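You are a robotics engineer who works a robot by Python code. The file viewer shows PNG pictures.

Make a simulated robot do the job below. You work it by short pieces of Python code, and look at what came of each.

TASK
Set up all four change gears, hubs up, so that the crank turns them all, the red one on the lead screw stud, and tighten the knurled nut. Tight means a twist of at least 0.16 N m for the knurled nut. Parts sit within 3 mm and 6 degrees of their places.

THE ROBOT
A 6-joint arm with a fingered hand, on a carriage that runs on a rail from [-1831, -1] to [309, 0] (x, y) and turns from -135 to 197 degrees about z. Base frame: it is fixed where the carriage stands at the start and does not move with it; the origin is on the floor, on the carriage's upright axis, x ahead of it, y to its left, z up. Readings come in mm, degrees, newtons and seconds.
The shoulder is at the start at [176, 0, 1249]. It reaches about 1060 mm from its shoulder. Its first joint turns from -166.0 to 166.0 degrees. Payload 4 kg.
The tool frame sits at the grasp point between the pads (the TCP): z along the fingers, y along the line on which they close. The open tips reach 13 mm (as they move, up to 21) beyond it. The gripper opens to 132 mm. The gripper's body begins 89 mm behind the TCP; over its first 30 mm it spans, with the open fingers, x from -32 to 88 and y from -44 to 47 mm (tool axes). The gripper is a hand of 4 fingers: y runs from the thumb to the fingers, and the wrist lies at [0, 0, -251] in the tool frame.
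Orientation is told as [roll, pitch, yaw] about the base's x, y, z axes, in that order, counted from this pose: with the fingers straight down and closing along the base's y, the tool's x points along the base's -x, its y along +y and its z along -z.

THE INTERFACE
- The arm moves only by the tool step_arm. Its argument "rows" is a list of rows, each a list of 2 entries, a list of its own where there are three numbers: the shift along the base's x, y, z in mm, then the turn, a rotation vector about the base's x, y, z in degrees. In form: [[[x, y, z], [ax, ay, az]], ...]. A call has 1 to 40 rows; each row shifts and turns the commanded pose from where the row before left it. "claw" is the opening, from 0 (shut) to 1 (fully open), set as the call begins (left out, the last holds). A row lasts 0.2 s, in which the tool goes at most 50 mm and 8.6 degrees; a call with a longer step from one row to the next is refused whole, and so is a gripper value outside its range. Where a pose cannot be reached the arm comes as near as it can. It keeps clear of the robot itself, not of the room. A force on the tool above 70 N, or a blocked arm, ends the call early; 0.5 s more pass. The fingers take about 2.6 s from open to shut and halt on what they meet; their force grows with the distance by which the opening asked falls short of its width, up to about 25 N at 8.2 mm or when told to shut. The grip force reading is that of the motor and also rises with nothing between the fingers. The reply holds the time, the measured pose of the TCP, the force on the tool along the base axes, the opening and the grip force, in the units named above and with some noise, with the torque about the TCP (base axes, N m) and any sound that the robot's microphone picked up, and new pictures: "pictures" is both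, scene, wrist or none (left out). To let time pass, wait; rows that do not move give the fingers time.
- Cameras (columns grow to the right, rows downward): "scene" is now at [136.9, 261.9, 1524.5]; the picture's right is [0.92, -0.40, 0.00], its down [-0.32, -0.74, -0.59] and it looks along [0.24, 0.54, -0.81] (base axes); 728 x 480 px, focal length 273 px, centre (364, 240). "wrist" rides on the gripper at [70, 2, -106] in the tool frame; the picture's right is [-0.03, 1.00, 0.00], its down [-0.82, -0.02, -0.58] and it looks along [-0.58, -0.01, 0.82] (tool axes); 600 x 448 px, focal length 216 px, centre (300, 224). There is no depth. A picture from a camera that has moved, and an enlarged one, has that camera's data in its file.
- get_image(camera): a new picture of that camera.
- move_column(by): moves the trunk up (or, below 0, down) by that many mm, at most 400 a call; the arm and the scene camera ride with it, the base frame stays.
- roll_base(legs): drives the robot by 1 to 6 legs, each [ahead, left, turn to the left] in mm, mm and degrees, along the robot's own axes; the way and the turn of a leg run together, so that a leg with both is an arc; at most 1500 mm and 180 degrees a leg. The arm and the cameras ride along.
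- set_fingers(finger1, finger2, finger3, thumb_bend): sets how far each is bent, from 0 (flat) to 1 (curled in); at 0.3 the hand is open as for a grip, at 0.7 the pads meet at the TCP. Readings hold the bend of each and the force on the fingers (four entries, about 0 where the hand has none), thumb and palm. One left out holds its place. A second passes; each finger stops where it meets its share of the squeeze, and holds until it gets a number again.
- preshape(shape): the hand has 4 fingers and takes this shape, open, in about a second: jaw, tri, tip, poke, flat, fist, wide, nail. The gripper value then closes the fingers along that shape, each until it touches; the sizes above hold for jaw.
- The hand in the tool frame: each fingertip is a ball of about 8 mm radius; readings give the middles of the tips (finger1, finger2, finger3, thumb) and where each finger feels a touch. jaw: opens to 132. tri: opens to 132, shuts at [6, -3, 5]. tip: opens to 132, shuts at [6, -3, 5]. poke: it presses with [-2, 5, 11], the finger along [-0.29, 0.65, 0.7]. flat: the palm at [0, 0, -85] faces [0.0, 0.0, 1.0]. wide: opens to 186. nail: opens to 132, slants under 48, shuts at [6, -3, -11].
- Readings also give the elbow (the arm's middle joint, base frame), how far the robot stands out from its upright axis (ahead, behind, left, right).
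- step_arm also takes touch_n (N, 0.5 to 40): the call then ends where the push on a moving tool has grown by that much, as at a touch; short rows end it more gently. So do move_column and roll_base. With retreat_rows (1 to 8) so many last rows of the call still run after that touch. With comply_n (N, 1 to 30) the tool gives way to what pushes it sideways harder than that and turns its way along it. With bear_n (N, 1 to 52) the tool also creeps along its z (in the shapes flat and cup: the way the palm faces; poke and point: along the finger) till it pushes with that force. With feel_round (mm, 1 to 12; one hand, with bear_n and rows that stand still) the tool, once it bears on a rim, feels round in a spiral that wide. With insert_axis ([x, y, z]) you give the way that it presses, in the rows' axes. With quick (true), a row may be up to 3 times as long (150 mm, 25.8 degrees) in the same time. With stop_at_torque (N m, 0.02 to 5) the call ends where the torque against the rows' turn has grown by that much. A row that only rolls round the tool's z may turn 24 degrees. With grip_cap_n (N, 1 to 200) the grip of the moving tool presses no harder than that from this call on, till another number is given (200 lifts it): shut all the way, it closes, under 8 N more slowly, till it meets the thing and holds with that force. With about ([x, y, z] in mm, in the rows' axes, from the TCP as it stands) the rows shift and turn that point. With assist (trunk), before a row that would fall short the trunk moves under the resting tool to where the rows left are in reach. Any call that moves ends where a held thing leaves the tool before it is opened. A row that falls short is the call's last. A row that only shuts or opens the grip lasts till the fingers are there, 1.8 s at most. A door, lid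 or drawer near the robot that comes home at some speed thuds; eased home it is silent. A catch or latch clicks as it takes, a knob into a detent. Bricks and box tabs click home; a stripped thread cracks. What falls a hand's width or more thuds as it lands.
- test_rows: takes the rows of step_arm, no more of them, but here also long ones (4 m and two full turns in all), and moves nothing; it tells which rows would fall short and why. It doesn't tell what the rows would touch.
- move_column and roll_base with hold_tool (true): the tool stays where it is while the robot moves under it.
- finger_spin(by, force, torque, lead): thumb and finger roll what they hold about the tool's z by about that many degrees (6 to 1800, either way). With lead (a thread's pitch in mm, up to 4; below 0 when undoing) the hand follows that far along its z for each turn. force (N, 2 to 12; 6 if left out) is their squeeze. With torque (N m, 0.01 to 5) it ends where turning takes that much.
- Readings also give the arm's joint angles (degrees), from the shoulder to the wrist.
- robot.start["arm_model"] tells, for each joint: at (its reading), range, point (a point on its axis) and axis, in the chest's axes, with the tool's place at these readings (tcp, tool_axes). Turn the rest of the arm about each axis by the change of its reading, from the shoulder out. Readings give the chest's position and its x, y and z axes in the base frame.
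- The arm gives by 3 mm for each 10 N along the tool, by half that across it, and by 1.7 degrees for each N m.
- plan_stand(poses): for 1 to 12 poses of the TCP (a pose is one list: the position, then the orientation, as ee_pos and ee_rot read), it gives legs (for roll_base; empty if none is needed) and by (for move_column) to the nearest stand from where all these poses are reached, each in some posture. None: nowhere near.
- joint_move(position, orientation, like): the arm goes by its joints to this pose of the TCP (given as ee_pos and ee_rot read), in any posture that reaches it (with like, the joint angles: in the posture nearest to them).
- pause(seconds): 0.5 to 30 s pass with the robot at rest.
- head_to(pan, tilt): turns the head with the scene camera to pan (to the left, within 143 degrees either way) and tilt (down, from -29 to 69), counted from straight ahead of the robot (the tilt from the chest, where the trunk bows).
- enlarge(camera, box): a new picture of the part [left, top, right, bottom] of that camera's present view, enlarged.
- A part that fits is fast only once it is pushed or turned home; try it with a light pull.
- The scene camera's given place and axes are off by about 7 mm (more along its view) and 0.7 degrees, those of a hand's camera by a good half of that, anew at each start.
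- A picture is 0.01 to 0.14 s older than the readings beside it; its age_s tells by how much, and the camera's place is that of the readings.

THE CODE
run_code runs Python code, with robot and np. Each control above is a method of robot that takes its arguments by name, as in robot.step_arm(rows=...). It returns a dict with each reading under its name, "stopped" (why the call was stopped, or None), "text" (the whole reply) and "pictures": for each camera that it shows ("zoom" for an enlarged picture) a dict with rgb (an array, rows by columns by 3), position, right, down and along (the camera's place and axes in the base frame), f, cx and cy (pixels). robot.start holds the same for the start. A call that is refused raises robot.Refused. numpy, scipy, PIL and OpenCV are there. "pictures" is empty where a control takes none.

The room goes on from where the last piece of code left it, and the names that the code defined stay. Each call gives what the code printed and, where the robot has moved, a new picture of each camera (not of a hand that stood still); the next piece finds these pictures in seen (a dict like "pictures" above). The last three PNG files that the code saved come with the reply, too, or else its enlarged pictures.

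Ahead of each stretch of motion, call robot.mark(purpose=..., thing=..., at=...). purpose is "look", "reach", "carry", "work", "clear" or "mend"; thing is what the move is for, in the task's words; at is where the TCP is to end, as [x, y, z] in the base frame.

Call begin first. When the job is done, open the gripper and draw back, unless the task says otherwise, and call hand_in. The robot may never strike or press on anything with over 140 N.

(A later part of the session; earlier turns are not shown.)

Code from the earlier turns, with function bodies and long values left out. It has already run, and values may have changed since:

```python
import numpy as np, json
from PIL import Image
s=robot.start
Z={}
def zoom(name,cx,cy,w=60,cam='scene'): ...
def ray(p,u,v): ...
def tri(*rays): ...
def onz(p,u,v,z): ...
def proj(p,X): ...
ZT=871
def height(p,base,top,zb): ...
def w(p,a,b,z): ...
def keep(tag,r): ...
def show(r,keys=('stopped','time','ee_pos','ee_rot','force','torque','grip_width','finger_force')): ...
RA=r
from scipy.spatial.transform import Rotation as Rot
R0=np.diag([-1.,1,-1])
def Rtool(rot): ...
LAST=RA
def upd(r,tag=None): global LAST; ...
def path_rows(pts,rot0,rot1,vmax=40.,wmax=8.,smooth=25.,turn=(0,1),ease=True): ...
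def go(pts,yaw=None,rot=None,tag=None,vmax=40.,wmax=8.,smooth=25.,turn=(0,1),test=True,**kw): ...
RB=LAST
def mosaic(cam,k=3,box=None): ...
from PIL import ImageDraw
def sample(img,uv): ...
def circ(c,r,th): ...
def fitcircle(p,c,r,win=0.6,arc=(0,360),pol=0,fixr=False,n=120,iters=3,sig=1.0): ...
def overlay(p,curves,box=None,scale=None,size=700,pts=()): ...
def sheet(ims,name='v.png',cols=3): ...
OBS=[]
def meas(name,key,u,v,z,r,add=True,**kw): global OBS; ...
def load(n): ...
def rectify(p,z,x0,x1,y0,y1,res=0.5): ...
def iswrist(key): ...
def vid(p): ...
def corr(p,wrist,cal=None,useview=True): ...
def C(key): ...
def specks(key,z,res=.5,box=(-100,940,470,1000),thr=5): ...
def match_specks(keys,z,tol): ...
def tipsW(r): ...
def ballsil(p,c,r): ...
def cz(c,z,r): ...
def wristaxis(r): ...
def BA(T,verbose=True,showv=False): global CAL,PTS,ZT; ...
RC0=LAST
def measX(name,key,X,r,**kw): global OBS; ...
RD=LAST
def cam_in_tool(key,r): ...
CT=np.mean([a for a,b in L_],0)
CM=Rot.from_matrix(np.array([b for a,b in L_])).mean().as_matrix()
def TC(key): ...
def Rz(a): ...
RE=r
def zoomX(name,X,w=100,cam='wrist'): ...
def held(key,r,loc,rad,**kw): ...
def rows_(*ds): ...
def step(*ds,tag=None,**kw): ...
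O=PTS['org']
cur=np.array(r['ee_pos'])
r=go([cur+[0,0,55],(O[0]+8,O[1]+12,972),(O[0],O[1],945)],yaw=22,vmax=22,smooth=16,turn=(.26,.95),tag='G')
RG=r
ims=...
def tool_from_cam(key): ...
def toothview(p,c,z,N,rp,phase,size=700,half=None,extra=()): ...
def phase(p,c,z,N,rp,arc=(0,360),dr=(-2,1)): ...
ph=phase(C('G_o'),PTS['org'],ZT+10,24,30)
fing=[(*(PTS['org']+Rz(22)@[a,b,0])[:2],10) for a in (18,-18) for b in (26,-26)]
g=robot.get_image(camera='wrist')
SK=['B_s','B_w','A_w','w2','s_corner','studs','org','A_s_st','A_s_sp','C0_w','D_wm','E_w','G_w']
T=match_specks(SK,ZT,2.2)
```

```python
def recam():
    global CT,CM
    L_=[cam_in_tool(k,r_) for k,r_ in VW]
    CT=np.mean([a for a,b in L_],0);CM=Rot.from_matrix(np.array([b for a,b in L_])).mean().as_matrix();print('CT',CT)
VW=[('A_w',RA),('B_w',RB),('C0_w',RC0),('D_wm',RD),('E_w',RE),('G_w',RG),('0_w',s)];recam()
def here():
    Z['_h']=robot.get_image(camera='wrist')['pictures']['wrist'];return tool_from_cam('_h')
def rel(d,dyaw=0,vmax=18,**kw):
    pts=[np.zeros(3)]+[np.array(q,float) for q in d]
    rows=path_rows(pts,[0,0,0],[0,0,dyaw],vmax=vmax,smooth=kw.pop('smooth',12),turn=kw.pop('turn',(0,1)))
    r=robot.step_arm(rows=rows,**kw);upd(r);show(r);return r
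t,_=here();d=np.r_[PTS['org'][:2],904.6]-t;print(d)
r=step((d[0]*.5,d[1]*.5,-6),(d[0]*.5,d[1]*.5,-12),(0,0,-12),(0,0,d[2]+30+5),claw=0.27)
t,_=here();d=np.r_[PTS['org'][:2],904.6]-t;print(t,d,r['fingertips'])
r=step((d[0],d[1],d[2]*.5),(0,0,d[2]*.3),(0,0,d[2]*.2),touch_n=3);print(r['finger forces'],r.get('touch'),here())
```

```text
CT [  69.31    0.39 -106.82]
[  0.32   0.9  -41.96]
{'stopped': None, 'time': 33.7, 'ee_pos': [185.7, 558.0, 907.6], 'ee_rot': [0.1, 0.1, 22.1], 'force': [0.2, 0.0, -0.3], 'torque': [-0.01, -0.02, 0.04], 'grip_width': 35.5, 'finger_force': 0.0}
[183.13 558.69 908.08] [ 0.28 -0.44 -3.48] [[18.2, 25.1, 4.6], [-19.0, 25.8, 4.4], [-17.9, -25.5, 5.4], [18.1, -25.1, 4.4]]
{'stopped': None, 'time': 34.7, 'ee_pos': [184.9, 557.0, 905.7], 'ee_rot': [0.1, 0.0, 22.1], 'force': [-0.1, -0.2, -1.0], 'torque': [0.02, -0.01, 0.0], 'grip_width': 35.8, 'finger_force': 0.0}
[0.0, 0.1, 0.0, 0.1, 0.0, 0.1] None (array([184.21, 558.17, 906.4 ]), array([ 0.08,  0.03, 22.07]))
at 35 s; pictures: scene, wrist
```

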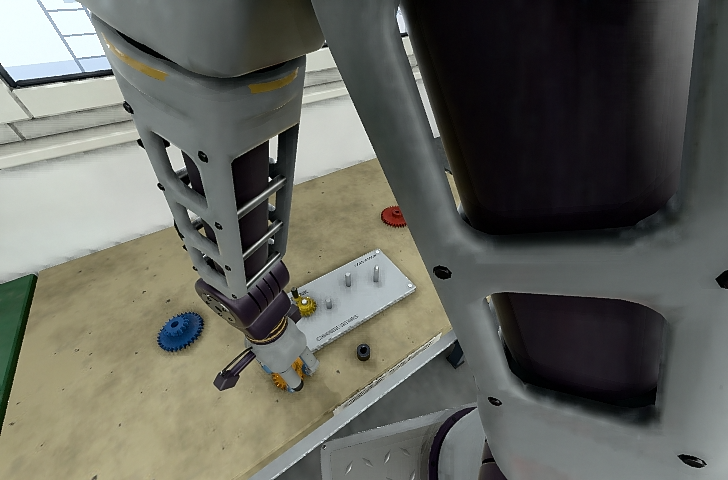

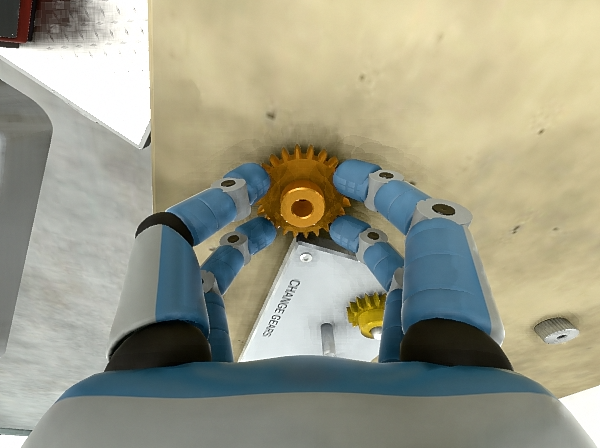

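```python
r=step((-.3,0,-.8),(-.2,0,-.8),(0,0,-.7),(0,0,-.7),(0,0,-.7),touch_n=2.5);print(r['finger forces'],r.get('touch'),here())
```

```text
{'stopped': "stopped in row 3: the force on the tool changed by as much as was asked; the commanded pose now lies on the row's line, as far along as the tool got", 'time': 35.8, 'ee_pos': [184.6, 557.2, 905.6], 'ee_rot': [0.1, 0.0, 22.1], 'force': [-0.3, -0.2, -0.1], 'torque': [0.02, -0.01, 0.02], 'grip_width': 35.6, 'finger_force': 0.1}
[0.0, 0.0, 0.7, 0.1, 0.0, 0.0] [None, None, [-16.0, -24.8, 15.0], None] (array([183.94, 558.35, 906.31]), array([ 0.06,  0.02, 22.06]))
at 36 s; pictures: scene, wrist
```

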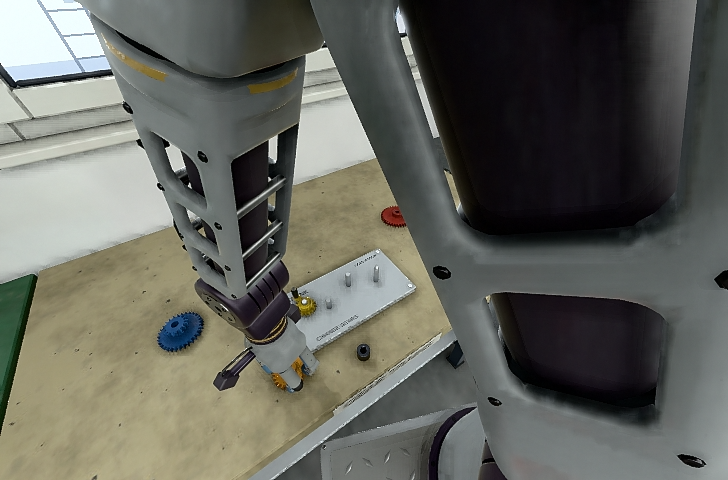

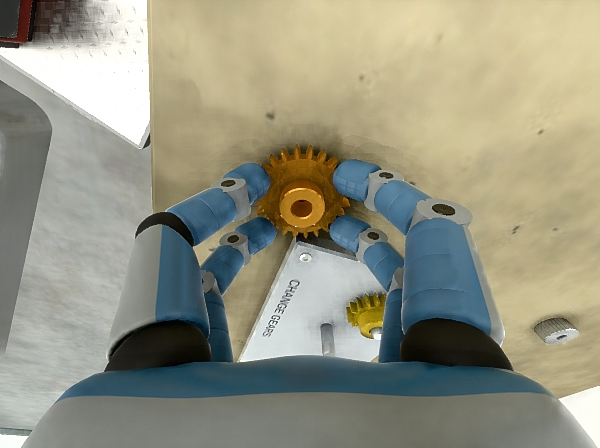

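```python
RH=LAST
zoomX('H_o',PTS['org']+[0,0,-5],130);zoomX('H_sc',PTS['scr3'])
ims=[measX('org','H_o',PTS['org'],6.2,pol=1,win=1.0),measX('scr3','H_sc',PTS['scr3'],1.72,win=.5)]
O=PTS['org'];p=C('H_o')
a=overlay(p,[cz(O,ZT+22,13),cz(O,ZT+10,14),cz(O,ZT+10,26.9),cz(O,ZT+10,32.5)],box=[0,0,600,448],scale=1.6)
p=C('G_o');b=overlay(p,[cz(O,ZT+22,13),cz(O,ZT+10,14),cz(O,ZT+10,26.9),cz(O,ZT+10,32.5)],box=[0,0,600,448],scale=1.6)
sheet([a,b]);sheet(ims,'v1.png')
```

```text
org H_o d [0.38 0.01 0.  ] r 6.23 e 0.017
scr3 H_sc d [0.69 0.22 0.  ] r 1.72 e 0.034
at 36 s; pictures: v.png, v1.png
```

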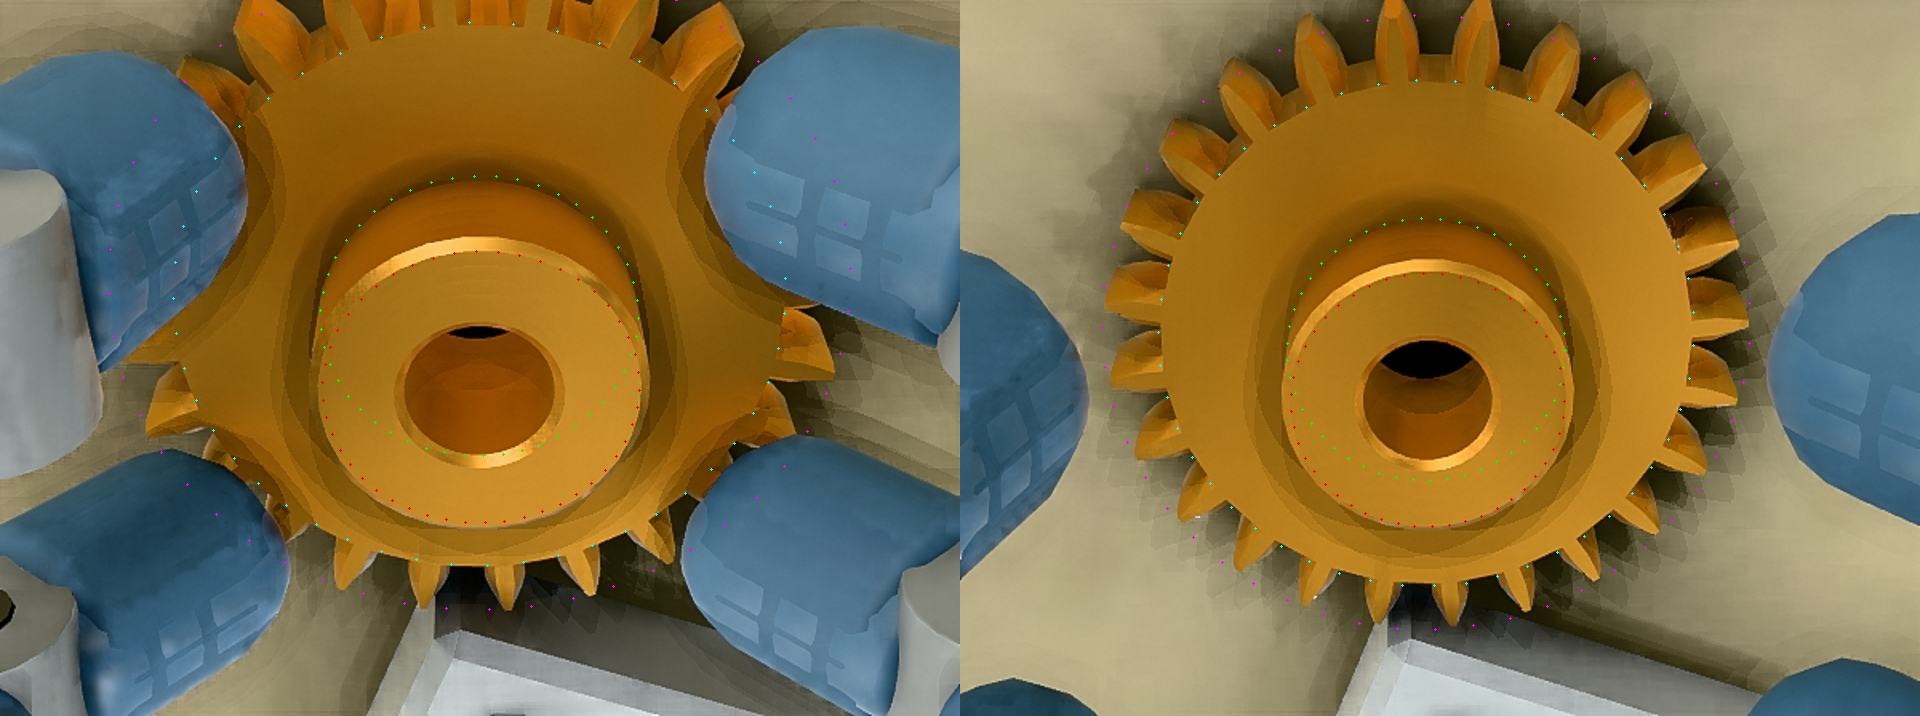

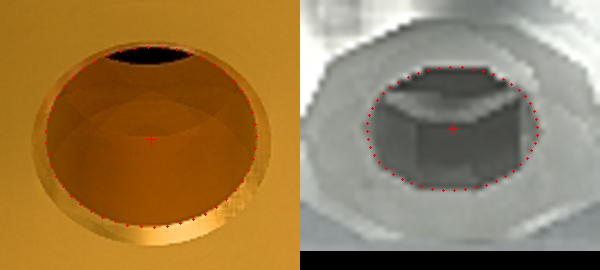

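```python
r=robot.step_arm(rows=[[[0,0,0],[0,0,0]]]*5,claw=0.0,grip_cap_n=12);upd(r);print(r['text'])
zoomX('H1_o',PTS['org']+[0,0,-5],150)
```

```text
time: 38.5
ee_pos: [183.5, 557.9, 904.2]
ee_rot: [0.2, 0.2, 22.0]
force: [0.0, -0.7, 1.2]
mean force: [-0.17, -0.42, 0.52]
torque: [-0.02, 0.01, -0.06]
grip_width: 1.3
finger_force: 11.6
shape: tri
bend: [0.71, 0.72, 0.71, 0.7]
finger forces: [0.1, 0.0, 0.0, 0.0, 0.0, 0.1]
fingertips: [[18.4, 6.0, 4.3], [-18.1, 4.5, 3.0], [-18.1, -5.4, 4.0], [18.9, -5.8, 3.4]]
joint angles: [-49.5, 21.1, 0.0, 140.2, 0.1, 18.5, 6.3]
elbow: [259.6, 417.8, 1499.5]
joints allow a turn about the tool's z of: [160.0, -180.0]
trunk travel left (down, up): [-433.0, 195.0]
robot x, y, heading: [252.8, -3.9, 69.0]
stands out: [556.0, 959.0, 2203.0, 315.0]
chest position: [349.2, 251.0, 1116.8]
chest axes: [[0.3611, 0.9325, 0.0], [-0.9325, 0.3611, 0.0], [0.0, 0.0, 1.0]]
head pan, tilt: [-11.9, 44.9]
at 39 s; pictures: scene, wrist, 172_zoom.png
```

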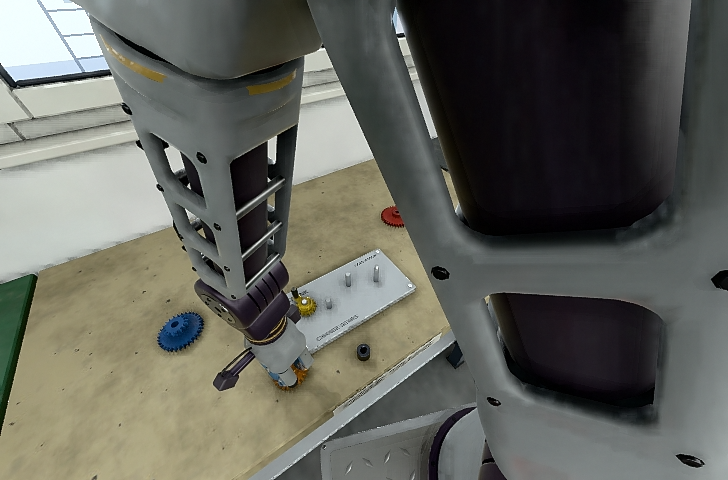

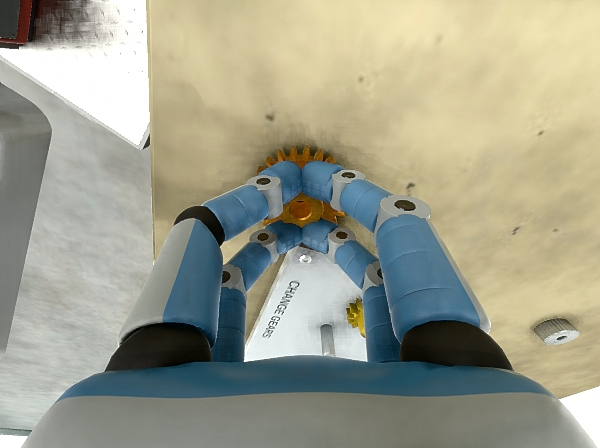

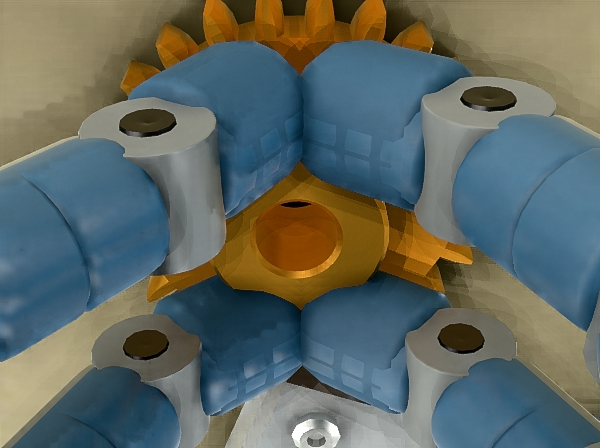

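```python
RH1=LAST
zoomX('H1_s',PTS['org']+[0,0,0],70,'scene');zoomX('H1_o2',PTS['org']+[0,0,0],100)
print(here())
p=C('H1_s');t,rt=here();tw=t+np.array(RH1['fingertips'])@Rtool(rt).T
a=overlay(p,[cz(O,ZT+22,13),cz(O,ZT+10,26.9)]+[ballsil(p,c,8) for c in tw],box=[0,0,728,480],scale=1.4)
p=C('H1_o2');b=overlay(p,[cz(O,ZT+22,13),cz(O,ZT+21,6.2)]+[ballsil(p,c,8) for c in tw],box=[0,0,600,448],scale=1.5)
sheet([a,b])
```

```text
(array([183.24, 558.55, 904.41]), array([ 0.14,  0.02, 21.94]))
at 39 s; pictures: none, as the robot has not moved
```

View /workdir/runs/start0/v.png

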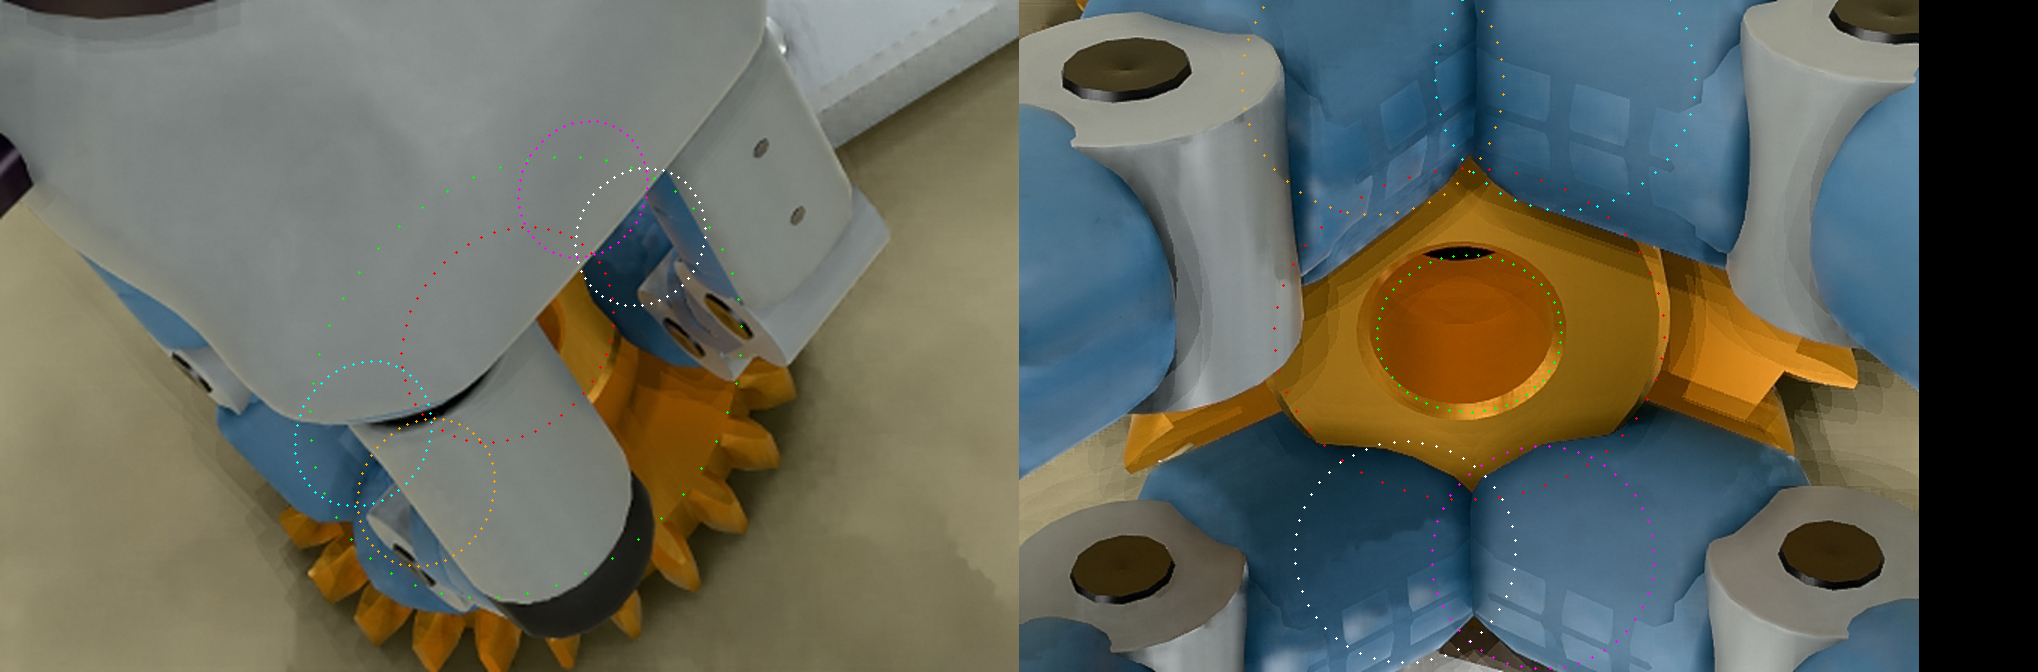

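```python
robot.mark(purpose='carry',thing='orange gear',at=[306.5,630.7,921])
r=step((0,0,2),(0,0,3),(0,0,2));print(r['finger forces'],r.get('touch'),here())
zoomX('H2_o',here()[0],100)
c,Wd,im=held('H1_o2',RH1,[0,0,-4.4],6.2,pol=1,win=1.2)
c,Wd,im=held('H2_o',r,[0,0,-4.4],6.2,pol=1,win=1.2)
```

```text
{'stopped': None, 'time': 39.6, 'ee_pos': [183.0, 559.3, 909.8], 'ee_rot': [0.2, 0.2, 22.0], 'force': [0.5, -2.2, -3.5], 'torque': [-0.02, 0.04, -0.04], 'grip_width': 1.3, 'finger_force': 12.2}
[0.0, 0.0, 0.1, 0.0, 0.1, 0.1] None (array([183.09, 558.79, 911.7 ]), array([ 0.05,  0.12, 21.83]))
H1_o2 in hand [-0.64 -0.89 -4.4 ] r 6.169 e 0.011 base [182.98 557.5  900.01]
H2_o in hand [-0.59 -0.44 -4.4 ] r 6.530 e 0.027 base [182.69 558.16 907.3 ]
at 40 s; pictures: scene, wrist, 184_zoom.png
```

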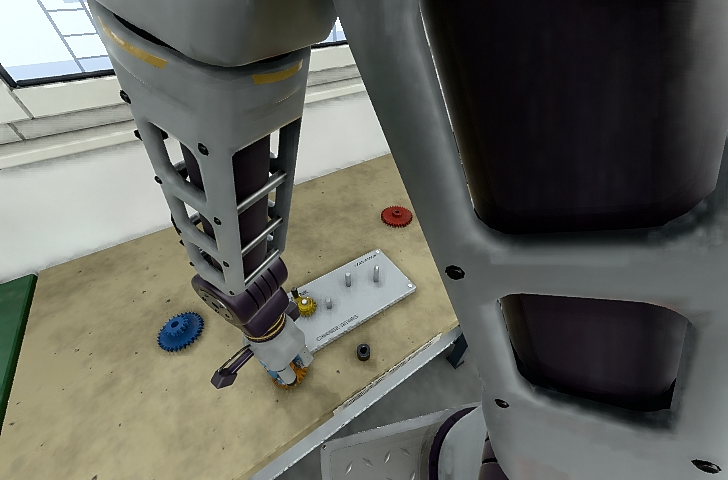

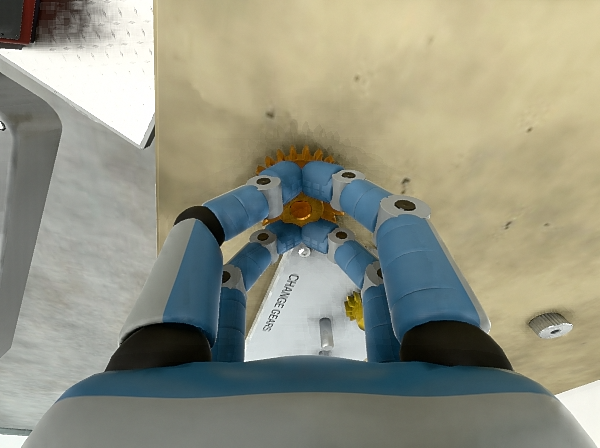

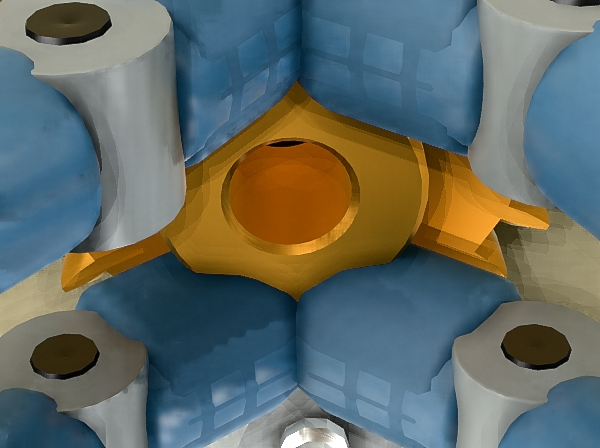

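```python
RH2=LAST
c,Wd,im=held('H2_o',RH2,[-.64,-.89,-4.4],6.2,pol=1,win=.25)
zoomX('H2_t',here()[0]+Rz(22)@[-22,0,-15],100)
zoomX('H2_sy',PTS['C']+[0,0,-10],60,'scene')
O=PTS['org']
pa=phase(C('G_o'),O,ZT+10,24,30,dr=(-2.6,-1));print('orange on bench',pa)
ph_=phase(TC('H2_t'),c,-15.4,24,30,arc=(150,210),dr=(-2.6,-1));print('in hand',ph_)
py=phase(C('H2_sy'),PTS['C'],905,16,20,arc=(180,360),dr=(-2.6,-1));print('yellow',py)
sheet([toothview(C('G_o'),O,ZT+10,24,30,pa,size=600),toothview(TC('H2_t'),c,-15.4,24,30,ph_,size=600),toothview(C('H2_sy'),PTS['C'],905,16,20,py,size=600)],'v3.png')
```

```text
H2_o in hand [-0.75 -0.99 -4.4 ] r 6.124 e 0.016 base [182.75 557.59 907.3 ]
orange on bench -3.7448978171750356
in hand -6.484299240742999
yellow -1.8938265556114542
at 40 s; pictures: v3.png
```

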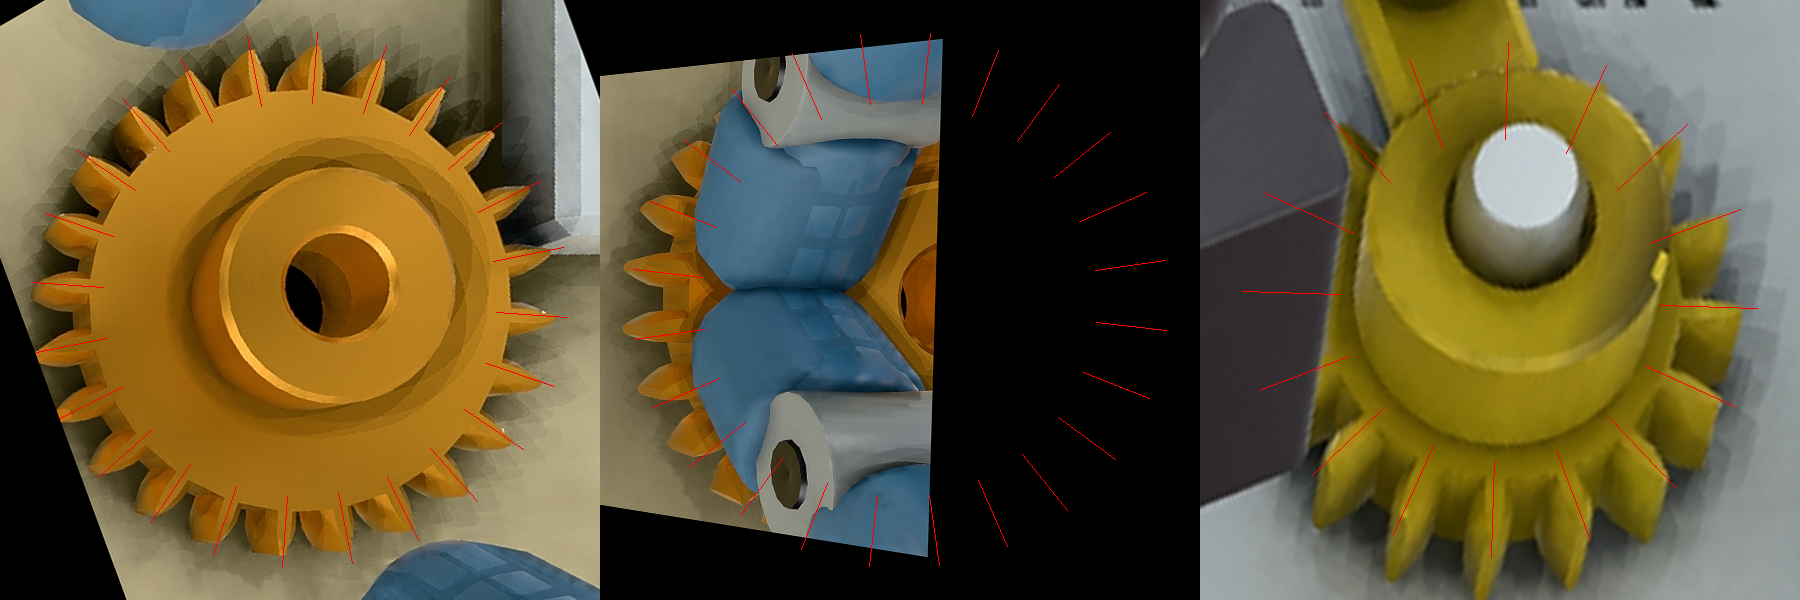

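```python
zoomX('H2_f',here()[0]+Rz(22)@[-6,0,-12],150)
def gearmodel(c,zf,N,rp,ph,hub=True):
    """outline points of the top face: root circle and tooth centre lines"""
    a=np.radians(ph+360*np.arange(N)/N)
    return [np.concatenate([np.stack([c[0]+q*np.cos(a),c[1]+q*np.sin(a),np.full(N,zf)],1) for q in np.linspace(rp-3.1,rp+2.5,6)]),circ(np.array([c[0],c[1],zf]),rp-3.125,np.linspace(0,6.28,120))]
ims=[]
for k,cc,phh in (('H1_o',[-.64,-.89,-4.4],7.5),('H2_f',[-.64,-.89,-4.4],7.5)):
    p=TC(k);cc=np.array(cc)
    ims.append(overlay(p,gearmodel(cc,cc[2]-11,24,30,phh)+[cz(cc,cc[2],6.2),cz(cc,cc[2]-20,6.2),cz(cc,cc[2]+1,13)],box=[0,0,600,448],scale=1.65))
sheet(ims,'v4.png')
```

```text
at 40 s; pictures: v4.png
```

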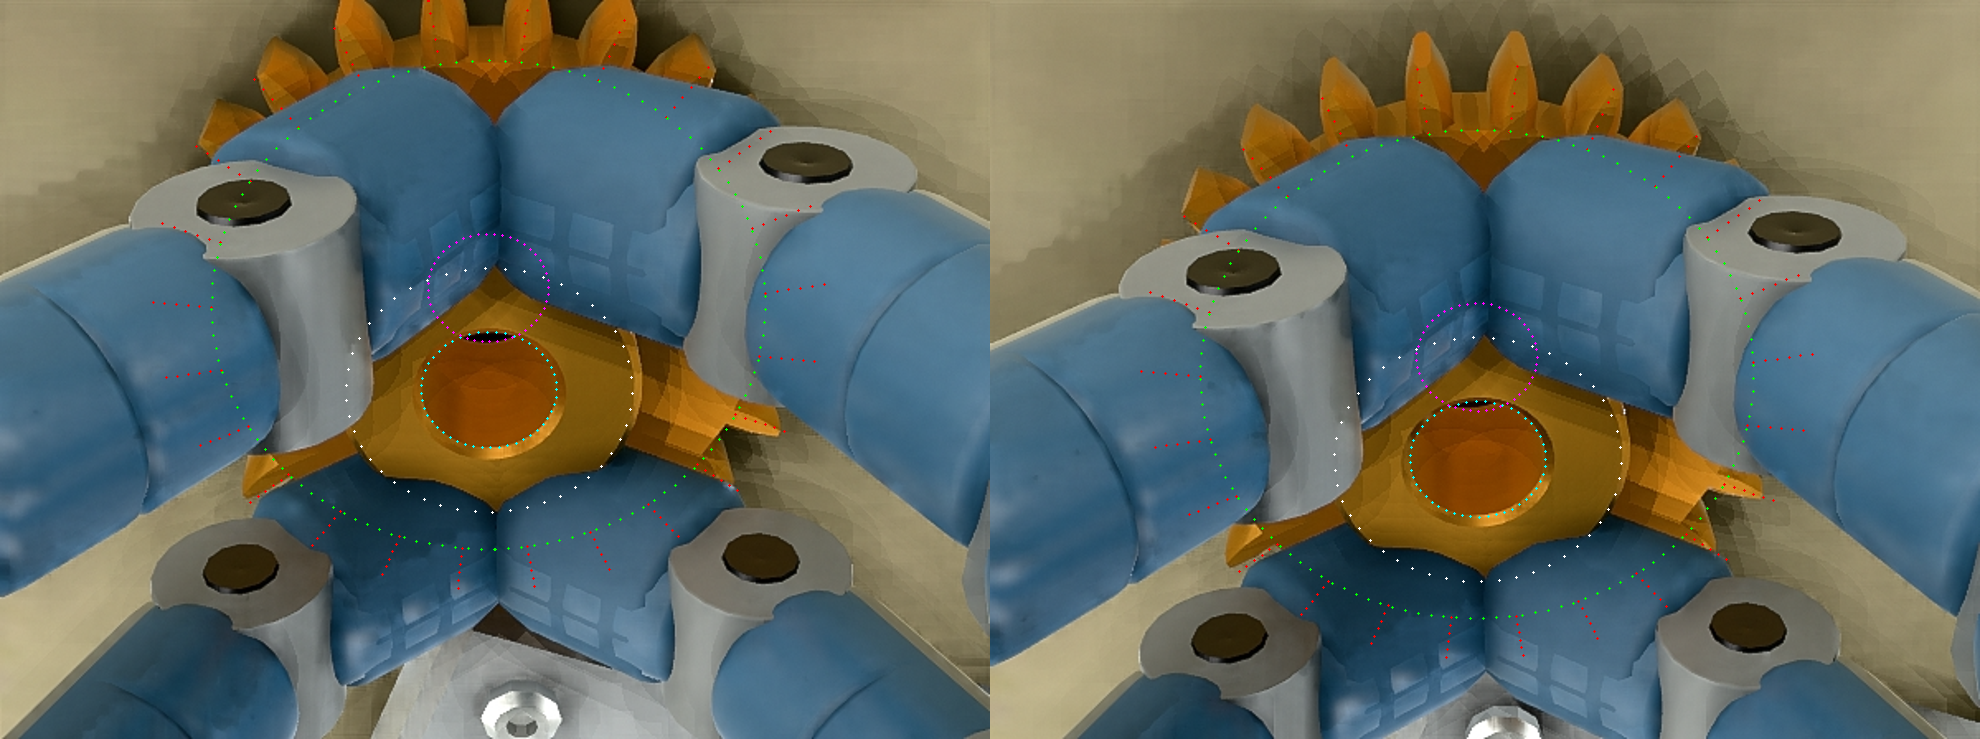

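```python
t,rt=here();yaw=-33.2
tgt=np.r_[(PTS['S2']-Rz(yaw)@[-.7,-.9,0])[:2],957]
r=rel([(-2.5,-3,4),(-2.5,-3,52),tgt-t+[-6,-4,10],tgt-t],dyaw=yaw-rt[2],vmax=22,smooth=18,turn=(.2,.95));RI=r
print(here())
zoomX('I_g',here()[0]+Rz(yaw)@[-6,0,-12],150);zoomX('I_b',here()[0]+[0,0,-4],100);zoomX('I_C',PTS['C']+[0,0,-5],140);zoomX('I_s',PTS['S2']+[-10,5,5],90,'scene')
```

```text
{'stopped': None, 'time': 42.3, 'ee_pos': [307.4, 632.2, 957.7], 'ee_rot': [0.2, 0.1, -33.2], 'force': [0.8, 0.6, -2.8], 'torque': [0.0, -0.04, -0.04], 'grip_width': 0.1, 'finger_force': 11.9}
(array([307.35, 632.08, 957.27]), array([  0.14,   0.14, -33.29]))
at 42 s; pictures: scene, wrist, 202_zoom.png, 204_zoom.png, 206_zoom.png
```

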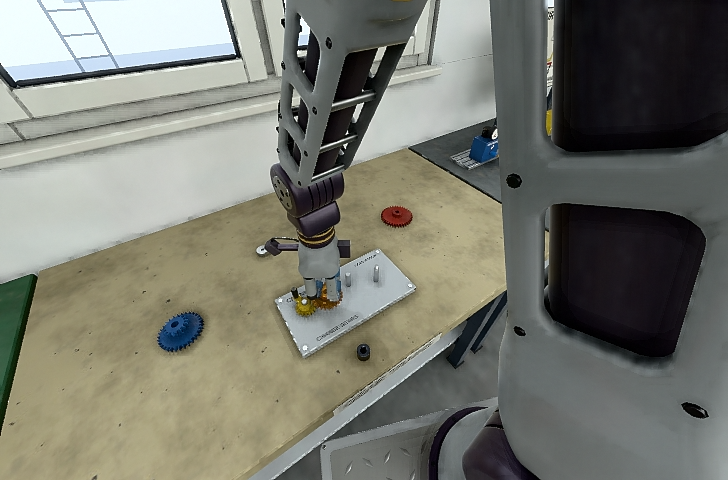

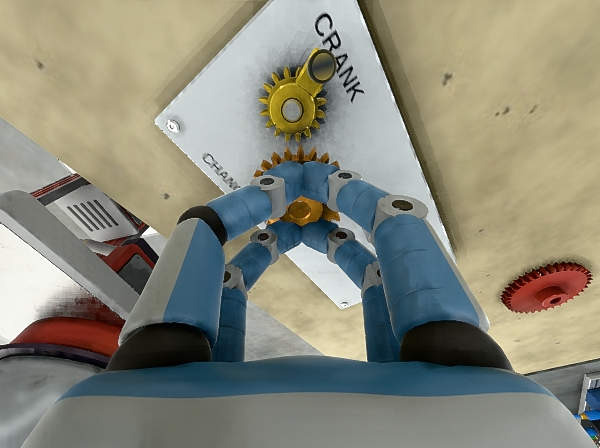

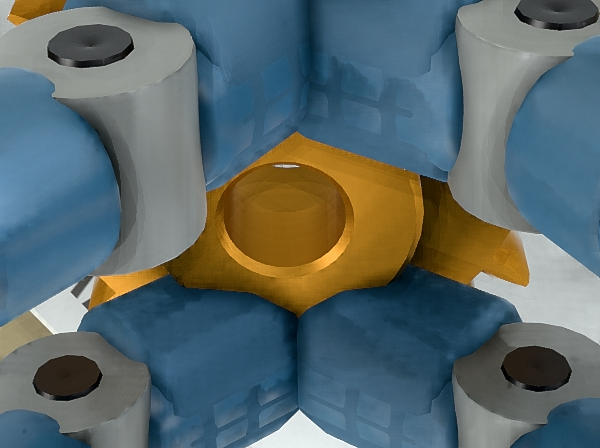

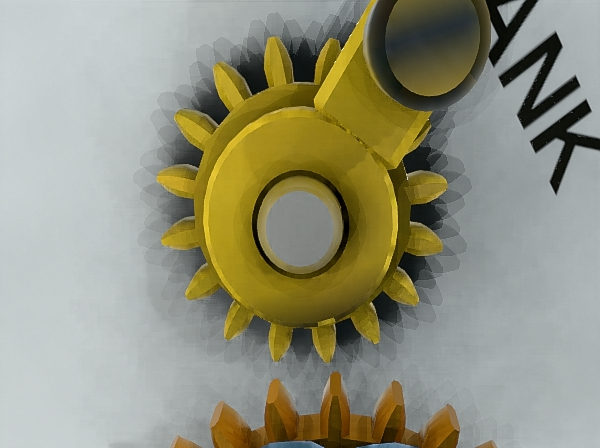

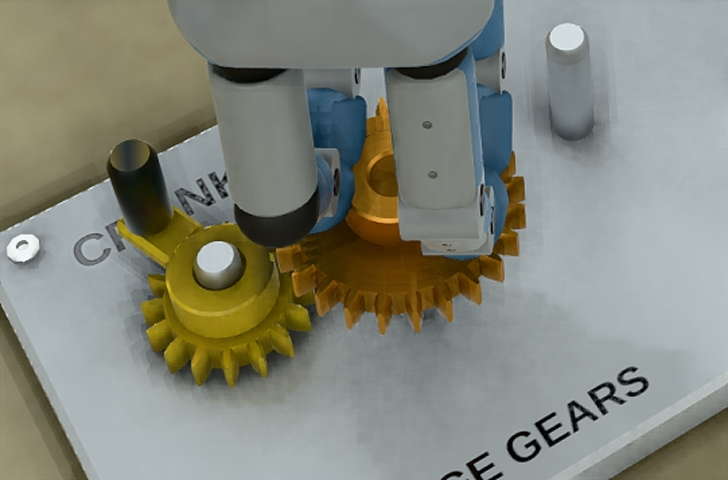

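```python
ims=[measX('C','I_C',PTS['C'],4.7,win=.6)]
c,Wd,im=held('I_b',RI,[-.9,-1.2,-4.4],6.2,pol=1,win=.5);ims.append(im)
p=TC('I_g');cc=c
a=overlay(p,gearmodel(cc,cc[2]-11,24,30,-2)+[cz(cc,cc[2],6.2),cz(cc,cc[2]-20,6.2),cz(cc,cc[2]+1,13)],box=[0,0,600,448],scale=1.65)
p=C('I_s');b=overlay(p,gearmodel(Wd,Wd[2]-11,24,30,-2-33.3)+[cz(Wd,Wd[2],6.2),cz(Wd,Wd[2]+1,13)],box=[200,60,600,380],scale=2.3)
sheet([a,b],'v5.png');sheet(ims,'v6.png')
```

```text
C I_C d [0.09 0.07 0.  ] r 4.66 e 0.019
I_b in hand [-0.79 -1.49 -4.4 ] r 6.227 e 0.022 base [305.87 631.28 952.86]
at 42 s; pictures: v5.png, v6.png
```

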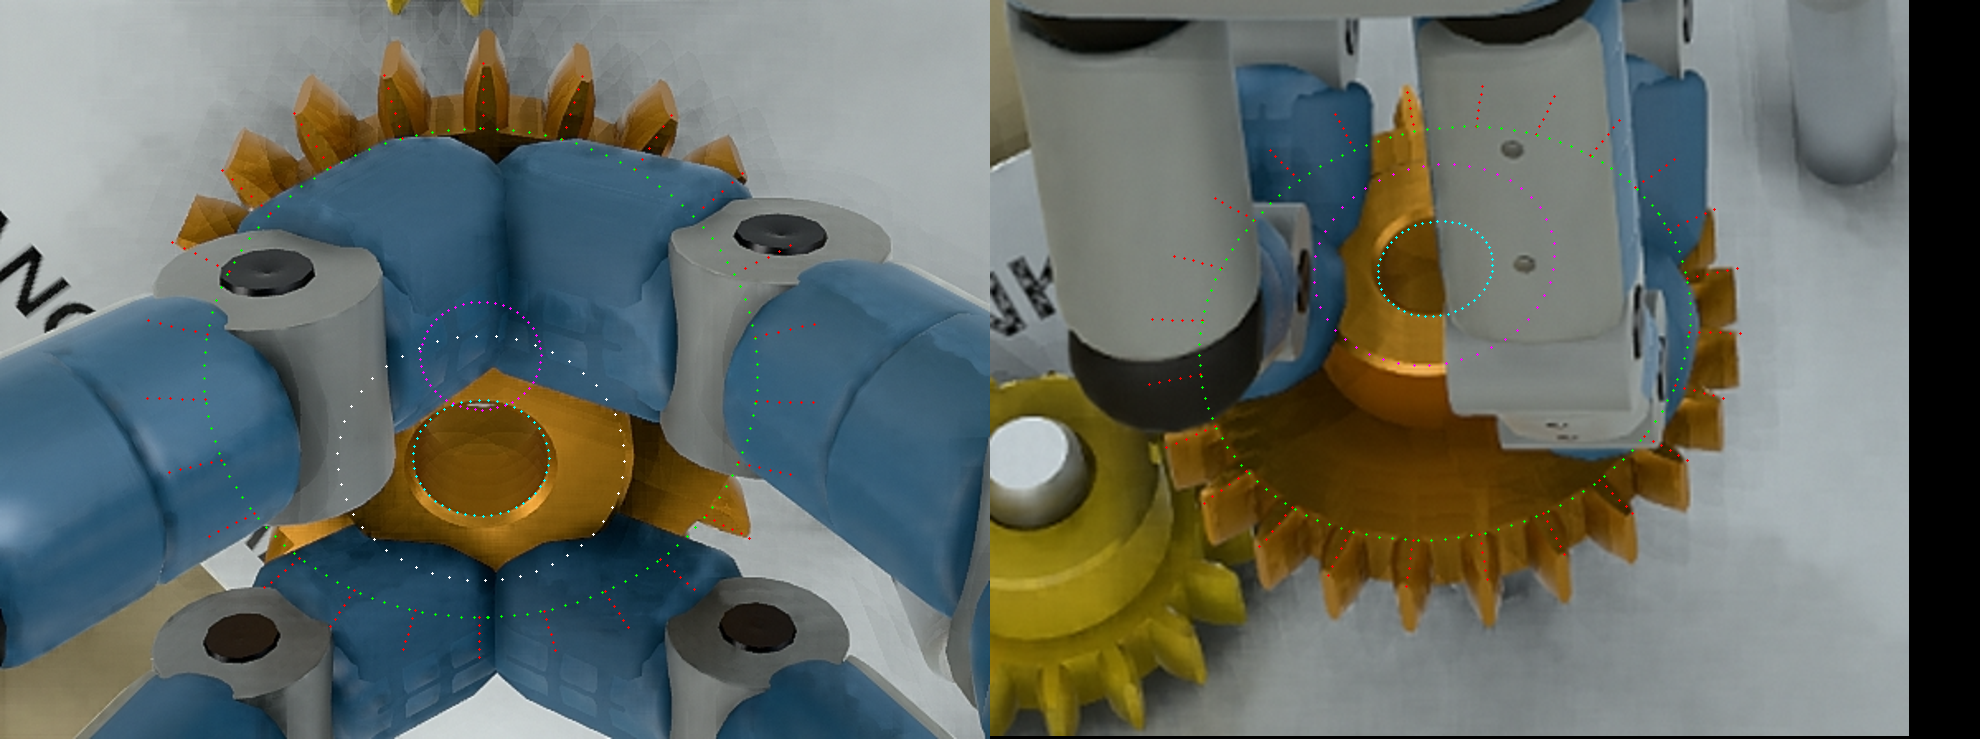

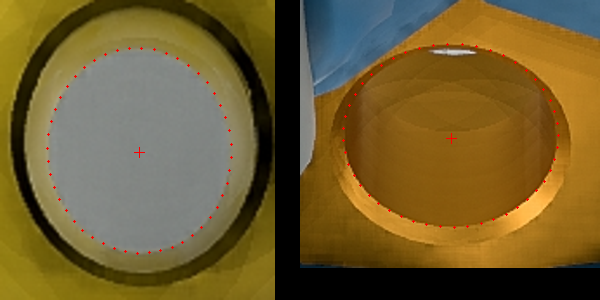

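```python
py=phase(C('I_C'),PTS['C'],905,16,20,arc=(180,450),dr=(-2.6,-1))
po=phase(C('I_g'),Wd,Wd[2]-11,24,30,arc=(117,177),dr=(-2.6,-1))
print(py,po)
def meshphase(c1,N1,ph1,c2,N2):
    a=np.degrees(np.arctan2(*(c2-c1)[1::-1]));p1=360/N1;p2=360/N2
    off=(ph1-a+p1/2)%p1-p1/2
    return (a+180-off*N1/N2+p2/2)%p2
want=meshphase(PTS['C'],16,py,PTS['S2'],24);print(want)
sheet([toothview(C('I_C'),PTS['C'],905,16,20,py,size=600),toothview(C('I_g'),Wd,Wd[2]-11,24,30,po,size=700)],'v7.png')
```

```text
-2.248028334927641 0.8481233137885708
4.094931726023759
at 42 s; pictures: v7.png
```

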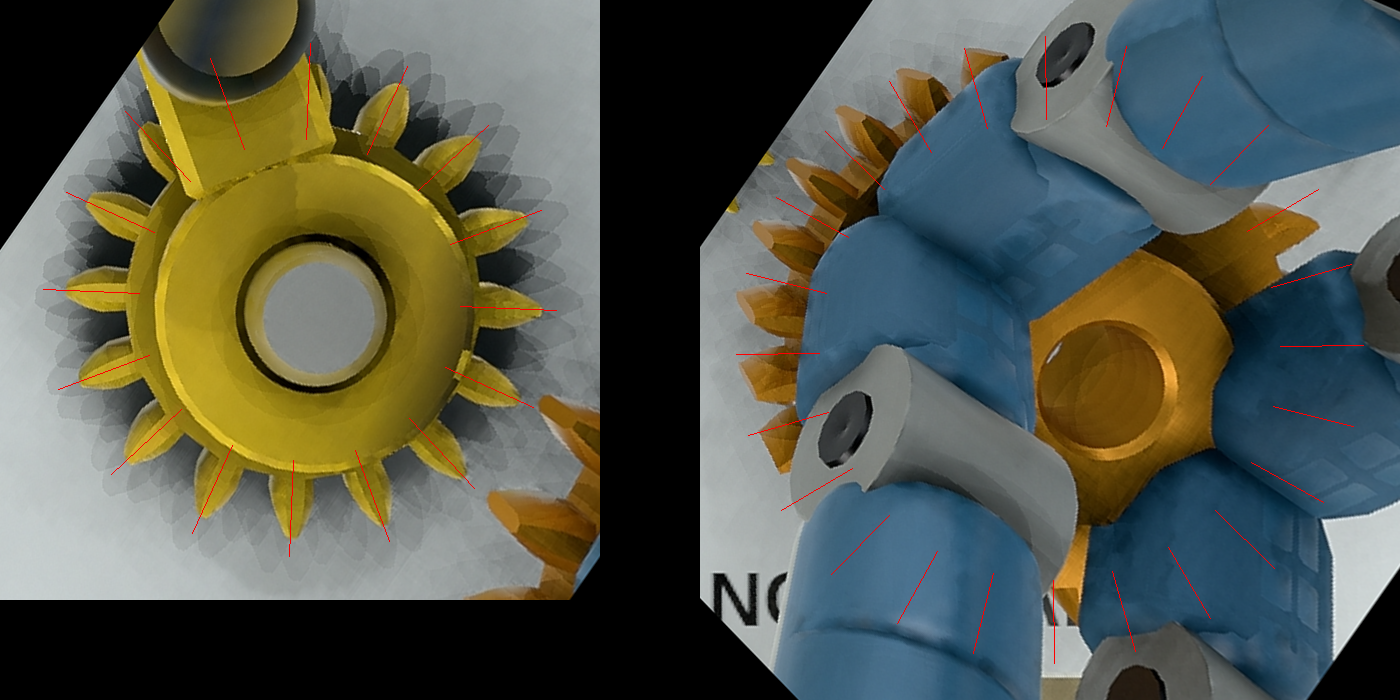

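```python
r=step((.45,-.4,-2.5,-3),(.28,-.29,-3.5,-2.8),(0,0,-3),(0,0,-3),*[(0,0,-4)]*3,(0,0,-3),(0,0,-3),(0,0,-2.5),(0,0,-2.5),(0,0,-1.5),(0,0,-1),(0,0,-1),(0,0,-1),(0,0,-1),touch_n=7);RJ=r
print(here(),r['finger forces'],r.get('touch'))
zoomX('J_g',here()[0]+Rz(-39)@[-22,0,-12],200);zoomX('J_s',PTS['S2']+[-10,5,-10],90,'scene')
```

```text
{'stopped': "stopped in row 15: the force on the tool changed by as much as was asked; the commanded pose now lies on the row's line, as far along as the tool got", 'time': 45.7, 'ee_pos': [307.9, 631.3, 922.1], 'ee_rot': [0.1, 0.1, -39.2], 'force': [-2.7, 0.2, -0.4], 'torque': [-0.03, 0.03, -0.02], 'grip_width': 0.0, 'finger_force': 11.7}
(array([307.7 , 630.88, 922.44]), array([  0.08,   0.16, -39.17])) [0.0, 0.0, 14.3, 0.0, 0.0, 0.0] [None, None, [-15.4, -1.8, 6.8], None]
at 46 s; pictures: scene, wrist, 212_zoom.png, 214_zoom.png
```

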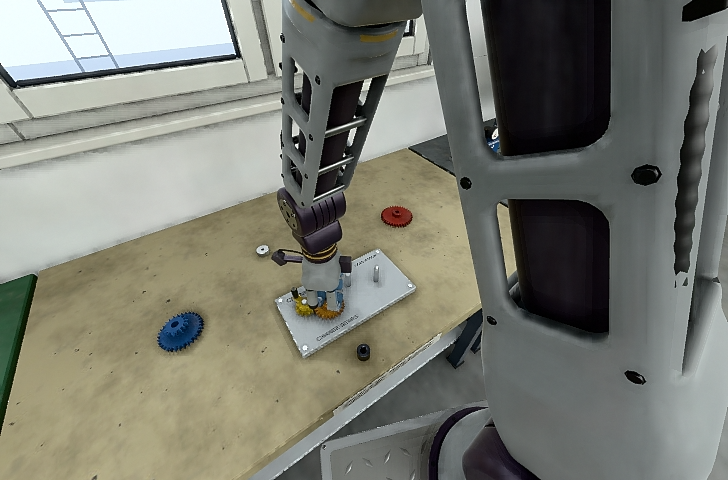

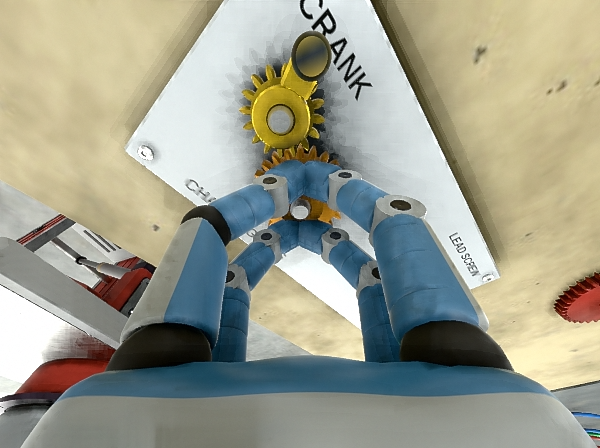

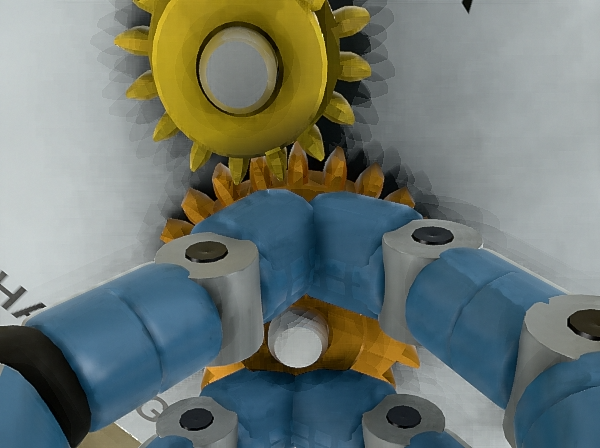

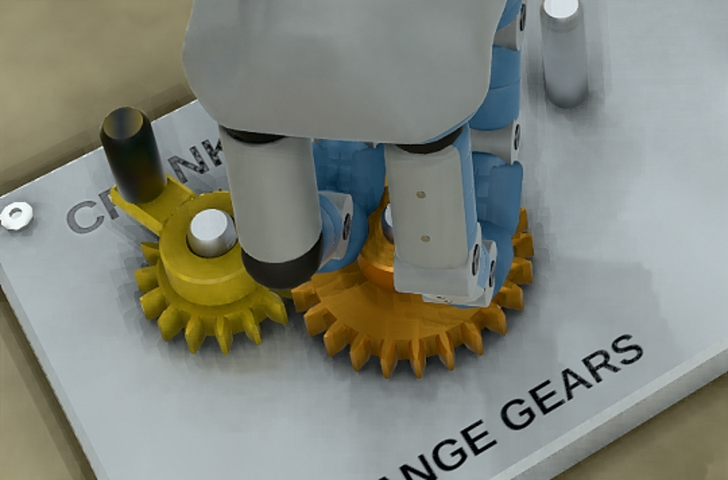

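```python
zoomX('J_sb',[25,755,900],80,'scene')
p=C('blue');X=onz(p,333,185,ZT+34)
ims=[measX('blue','blue',X,6.2,pol=1,win=1.0),measX('blue','J_sb',X,6.2,pol=1,win=1.2)]
B_=tri(*[ray(C(o[1]),o[2],o[3]) for o in OBS if o[0]=='blue']);print(B_)
B0=onz(p,*[o for o in OBS if o[0]=='blue'][0][2:4],ZT+34);print(B0)
sheet(ims,'v8.png')
robot.mark(purpose='clear',thing='orange gear',at=[307.7,631,972])
r=step((0,0,0),claw=0.24);print(r['fingertips'],r['finger forces'])
robot.mark(purpose='reach',thing='blue gear',at=[B0[0],B0[1],ZT+35])
t,rt=here()
r=rel([(0,0,56),np.r_[B0[:2],978]-t+[20,-8,0],np.r_[B0[:2],962]-t],dyaw=5-rt[2],vmax=34,smooth=22,turn=(.15,.9),claw=0.42);RK=r
print(here())
```

```text
blue blue d [ 0.02 -0.23  0.  ] r 6.94 e 0.056
blue J_sb d [ 0.39 -0.18  0.  ] r 6.94 e 0.038
(array([ 26.19, 758.32, 910.74]), [0.07613095036786519, 0.0761309503679706])
[ 26.58 756.41 913.  ]
{'stopped': None, 'time': 47.0, 'ee_pos': [309.0, 631.4, 921.1], 'ee_rot': [0.1, 0.1, -39.2], 'force': [0.0, -0.4, 0.3], 'torque': [0.05, 0.01, 0.0], 'grip_width': 32.1, 'finger_force': 0.0}
[[18.5, 24.0, 4.8], [-18.0, 23.4, 4.8], [-17.9, -23.7, 5.5], [18.4, -24.5, 5.5]] [0.0, 0.1, 0.0, 0.0, 0.1, 0.1]
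{'stopped': None, 'time': 49.9, 'ee_pos': [26.3, 755.4, 960.2], 'ee_rot': [-0.1, -0.1, 5.1], 'force': [0.7, 0.2, 0.5], 'torque': [0.0, 0.0, 0.02], 'grip_width': 54.9, 'finger_force': 0.0}
(array([ 25.78, 756.89, 960.03]), array([-0.17,  0.02,  5.1 ]))
at 50 s; pictures: scene, wrist, v8.png
```

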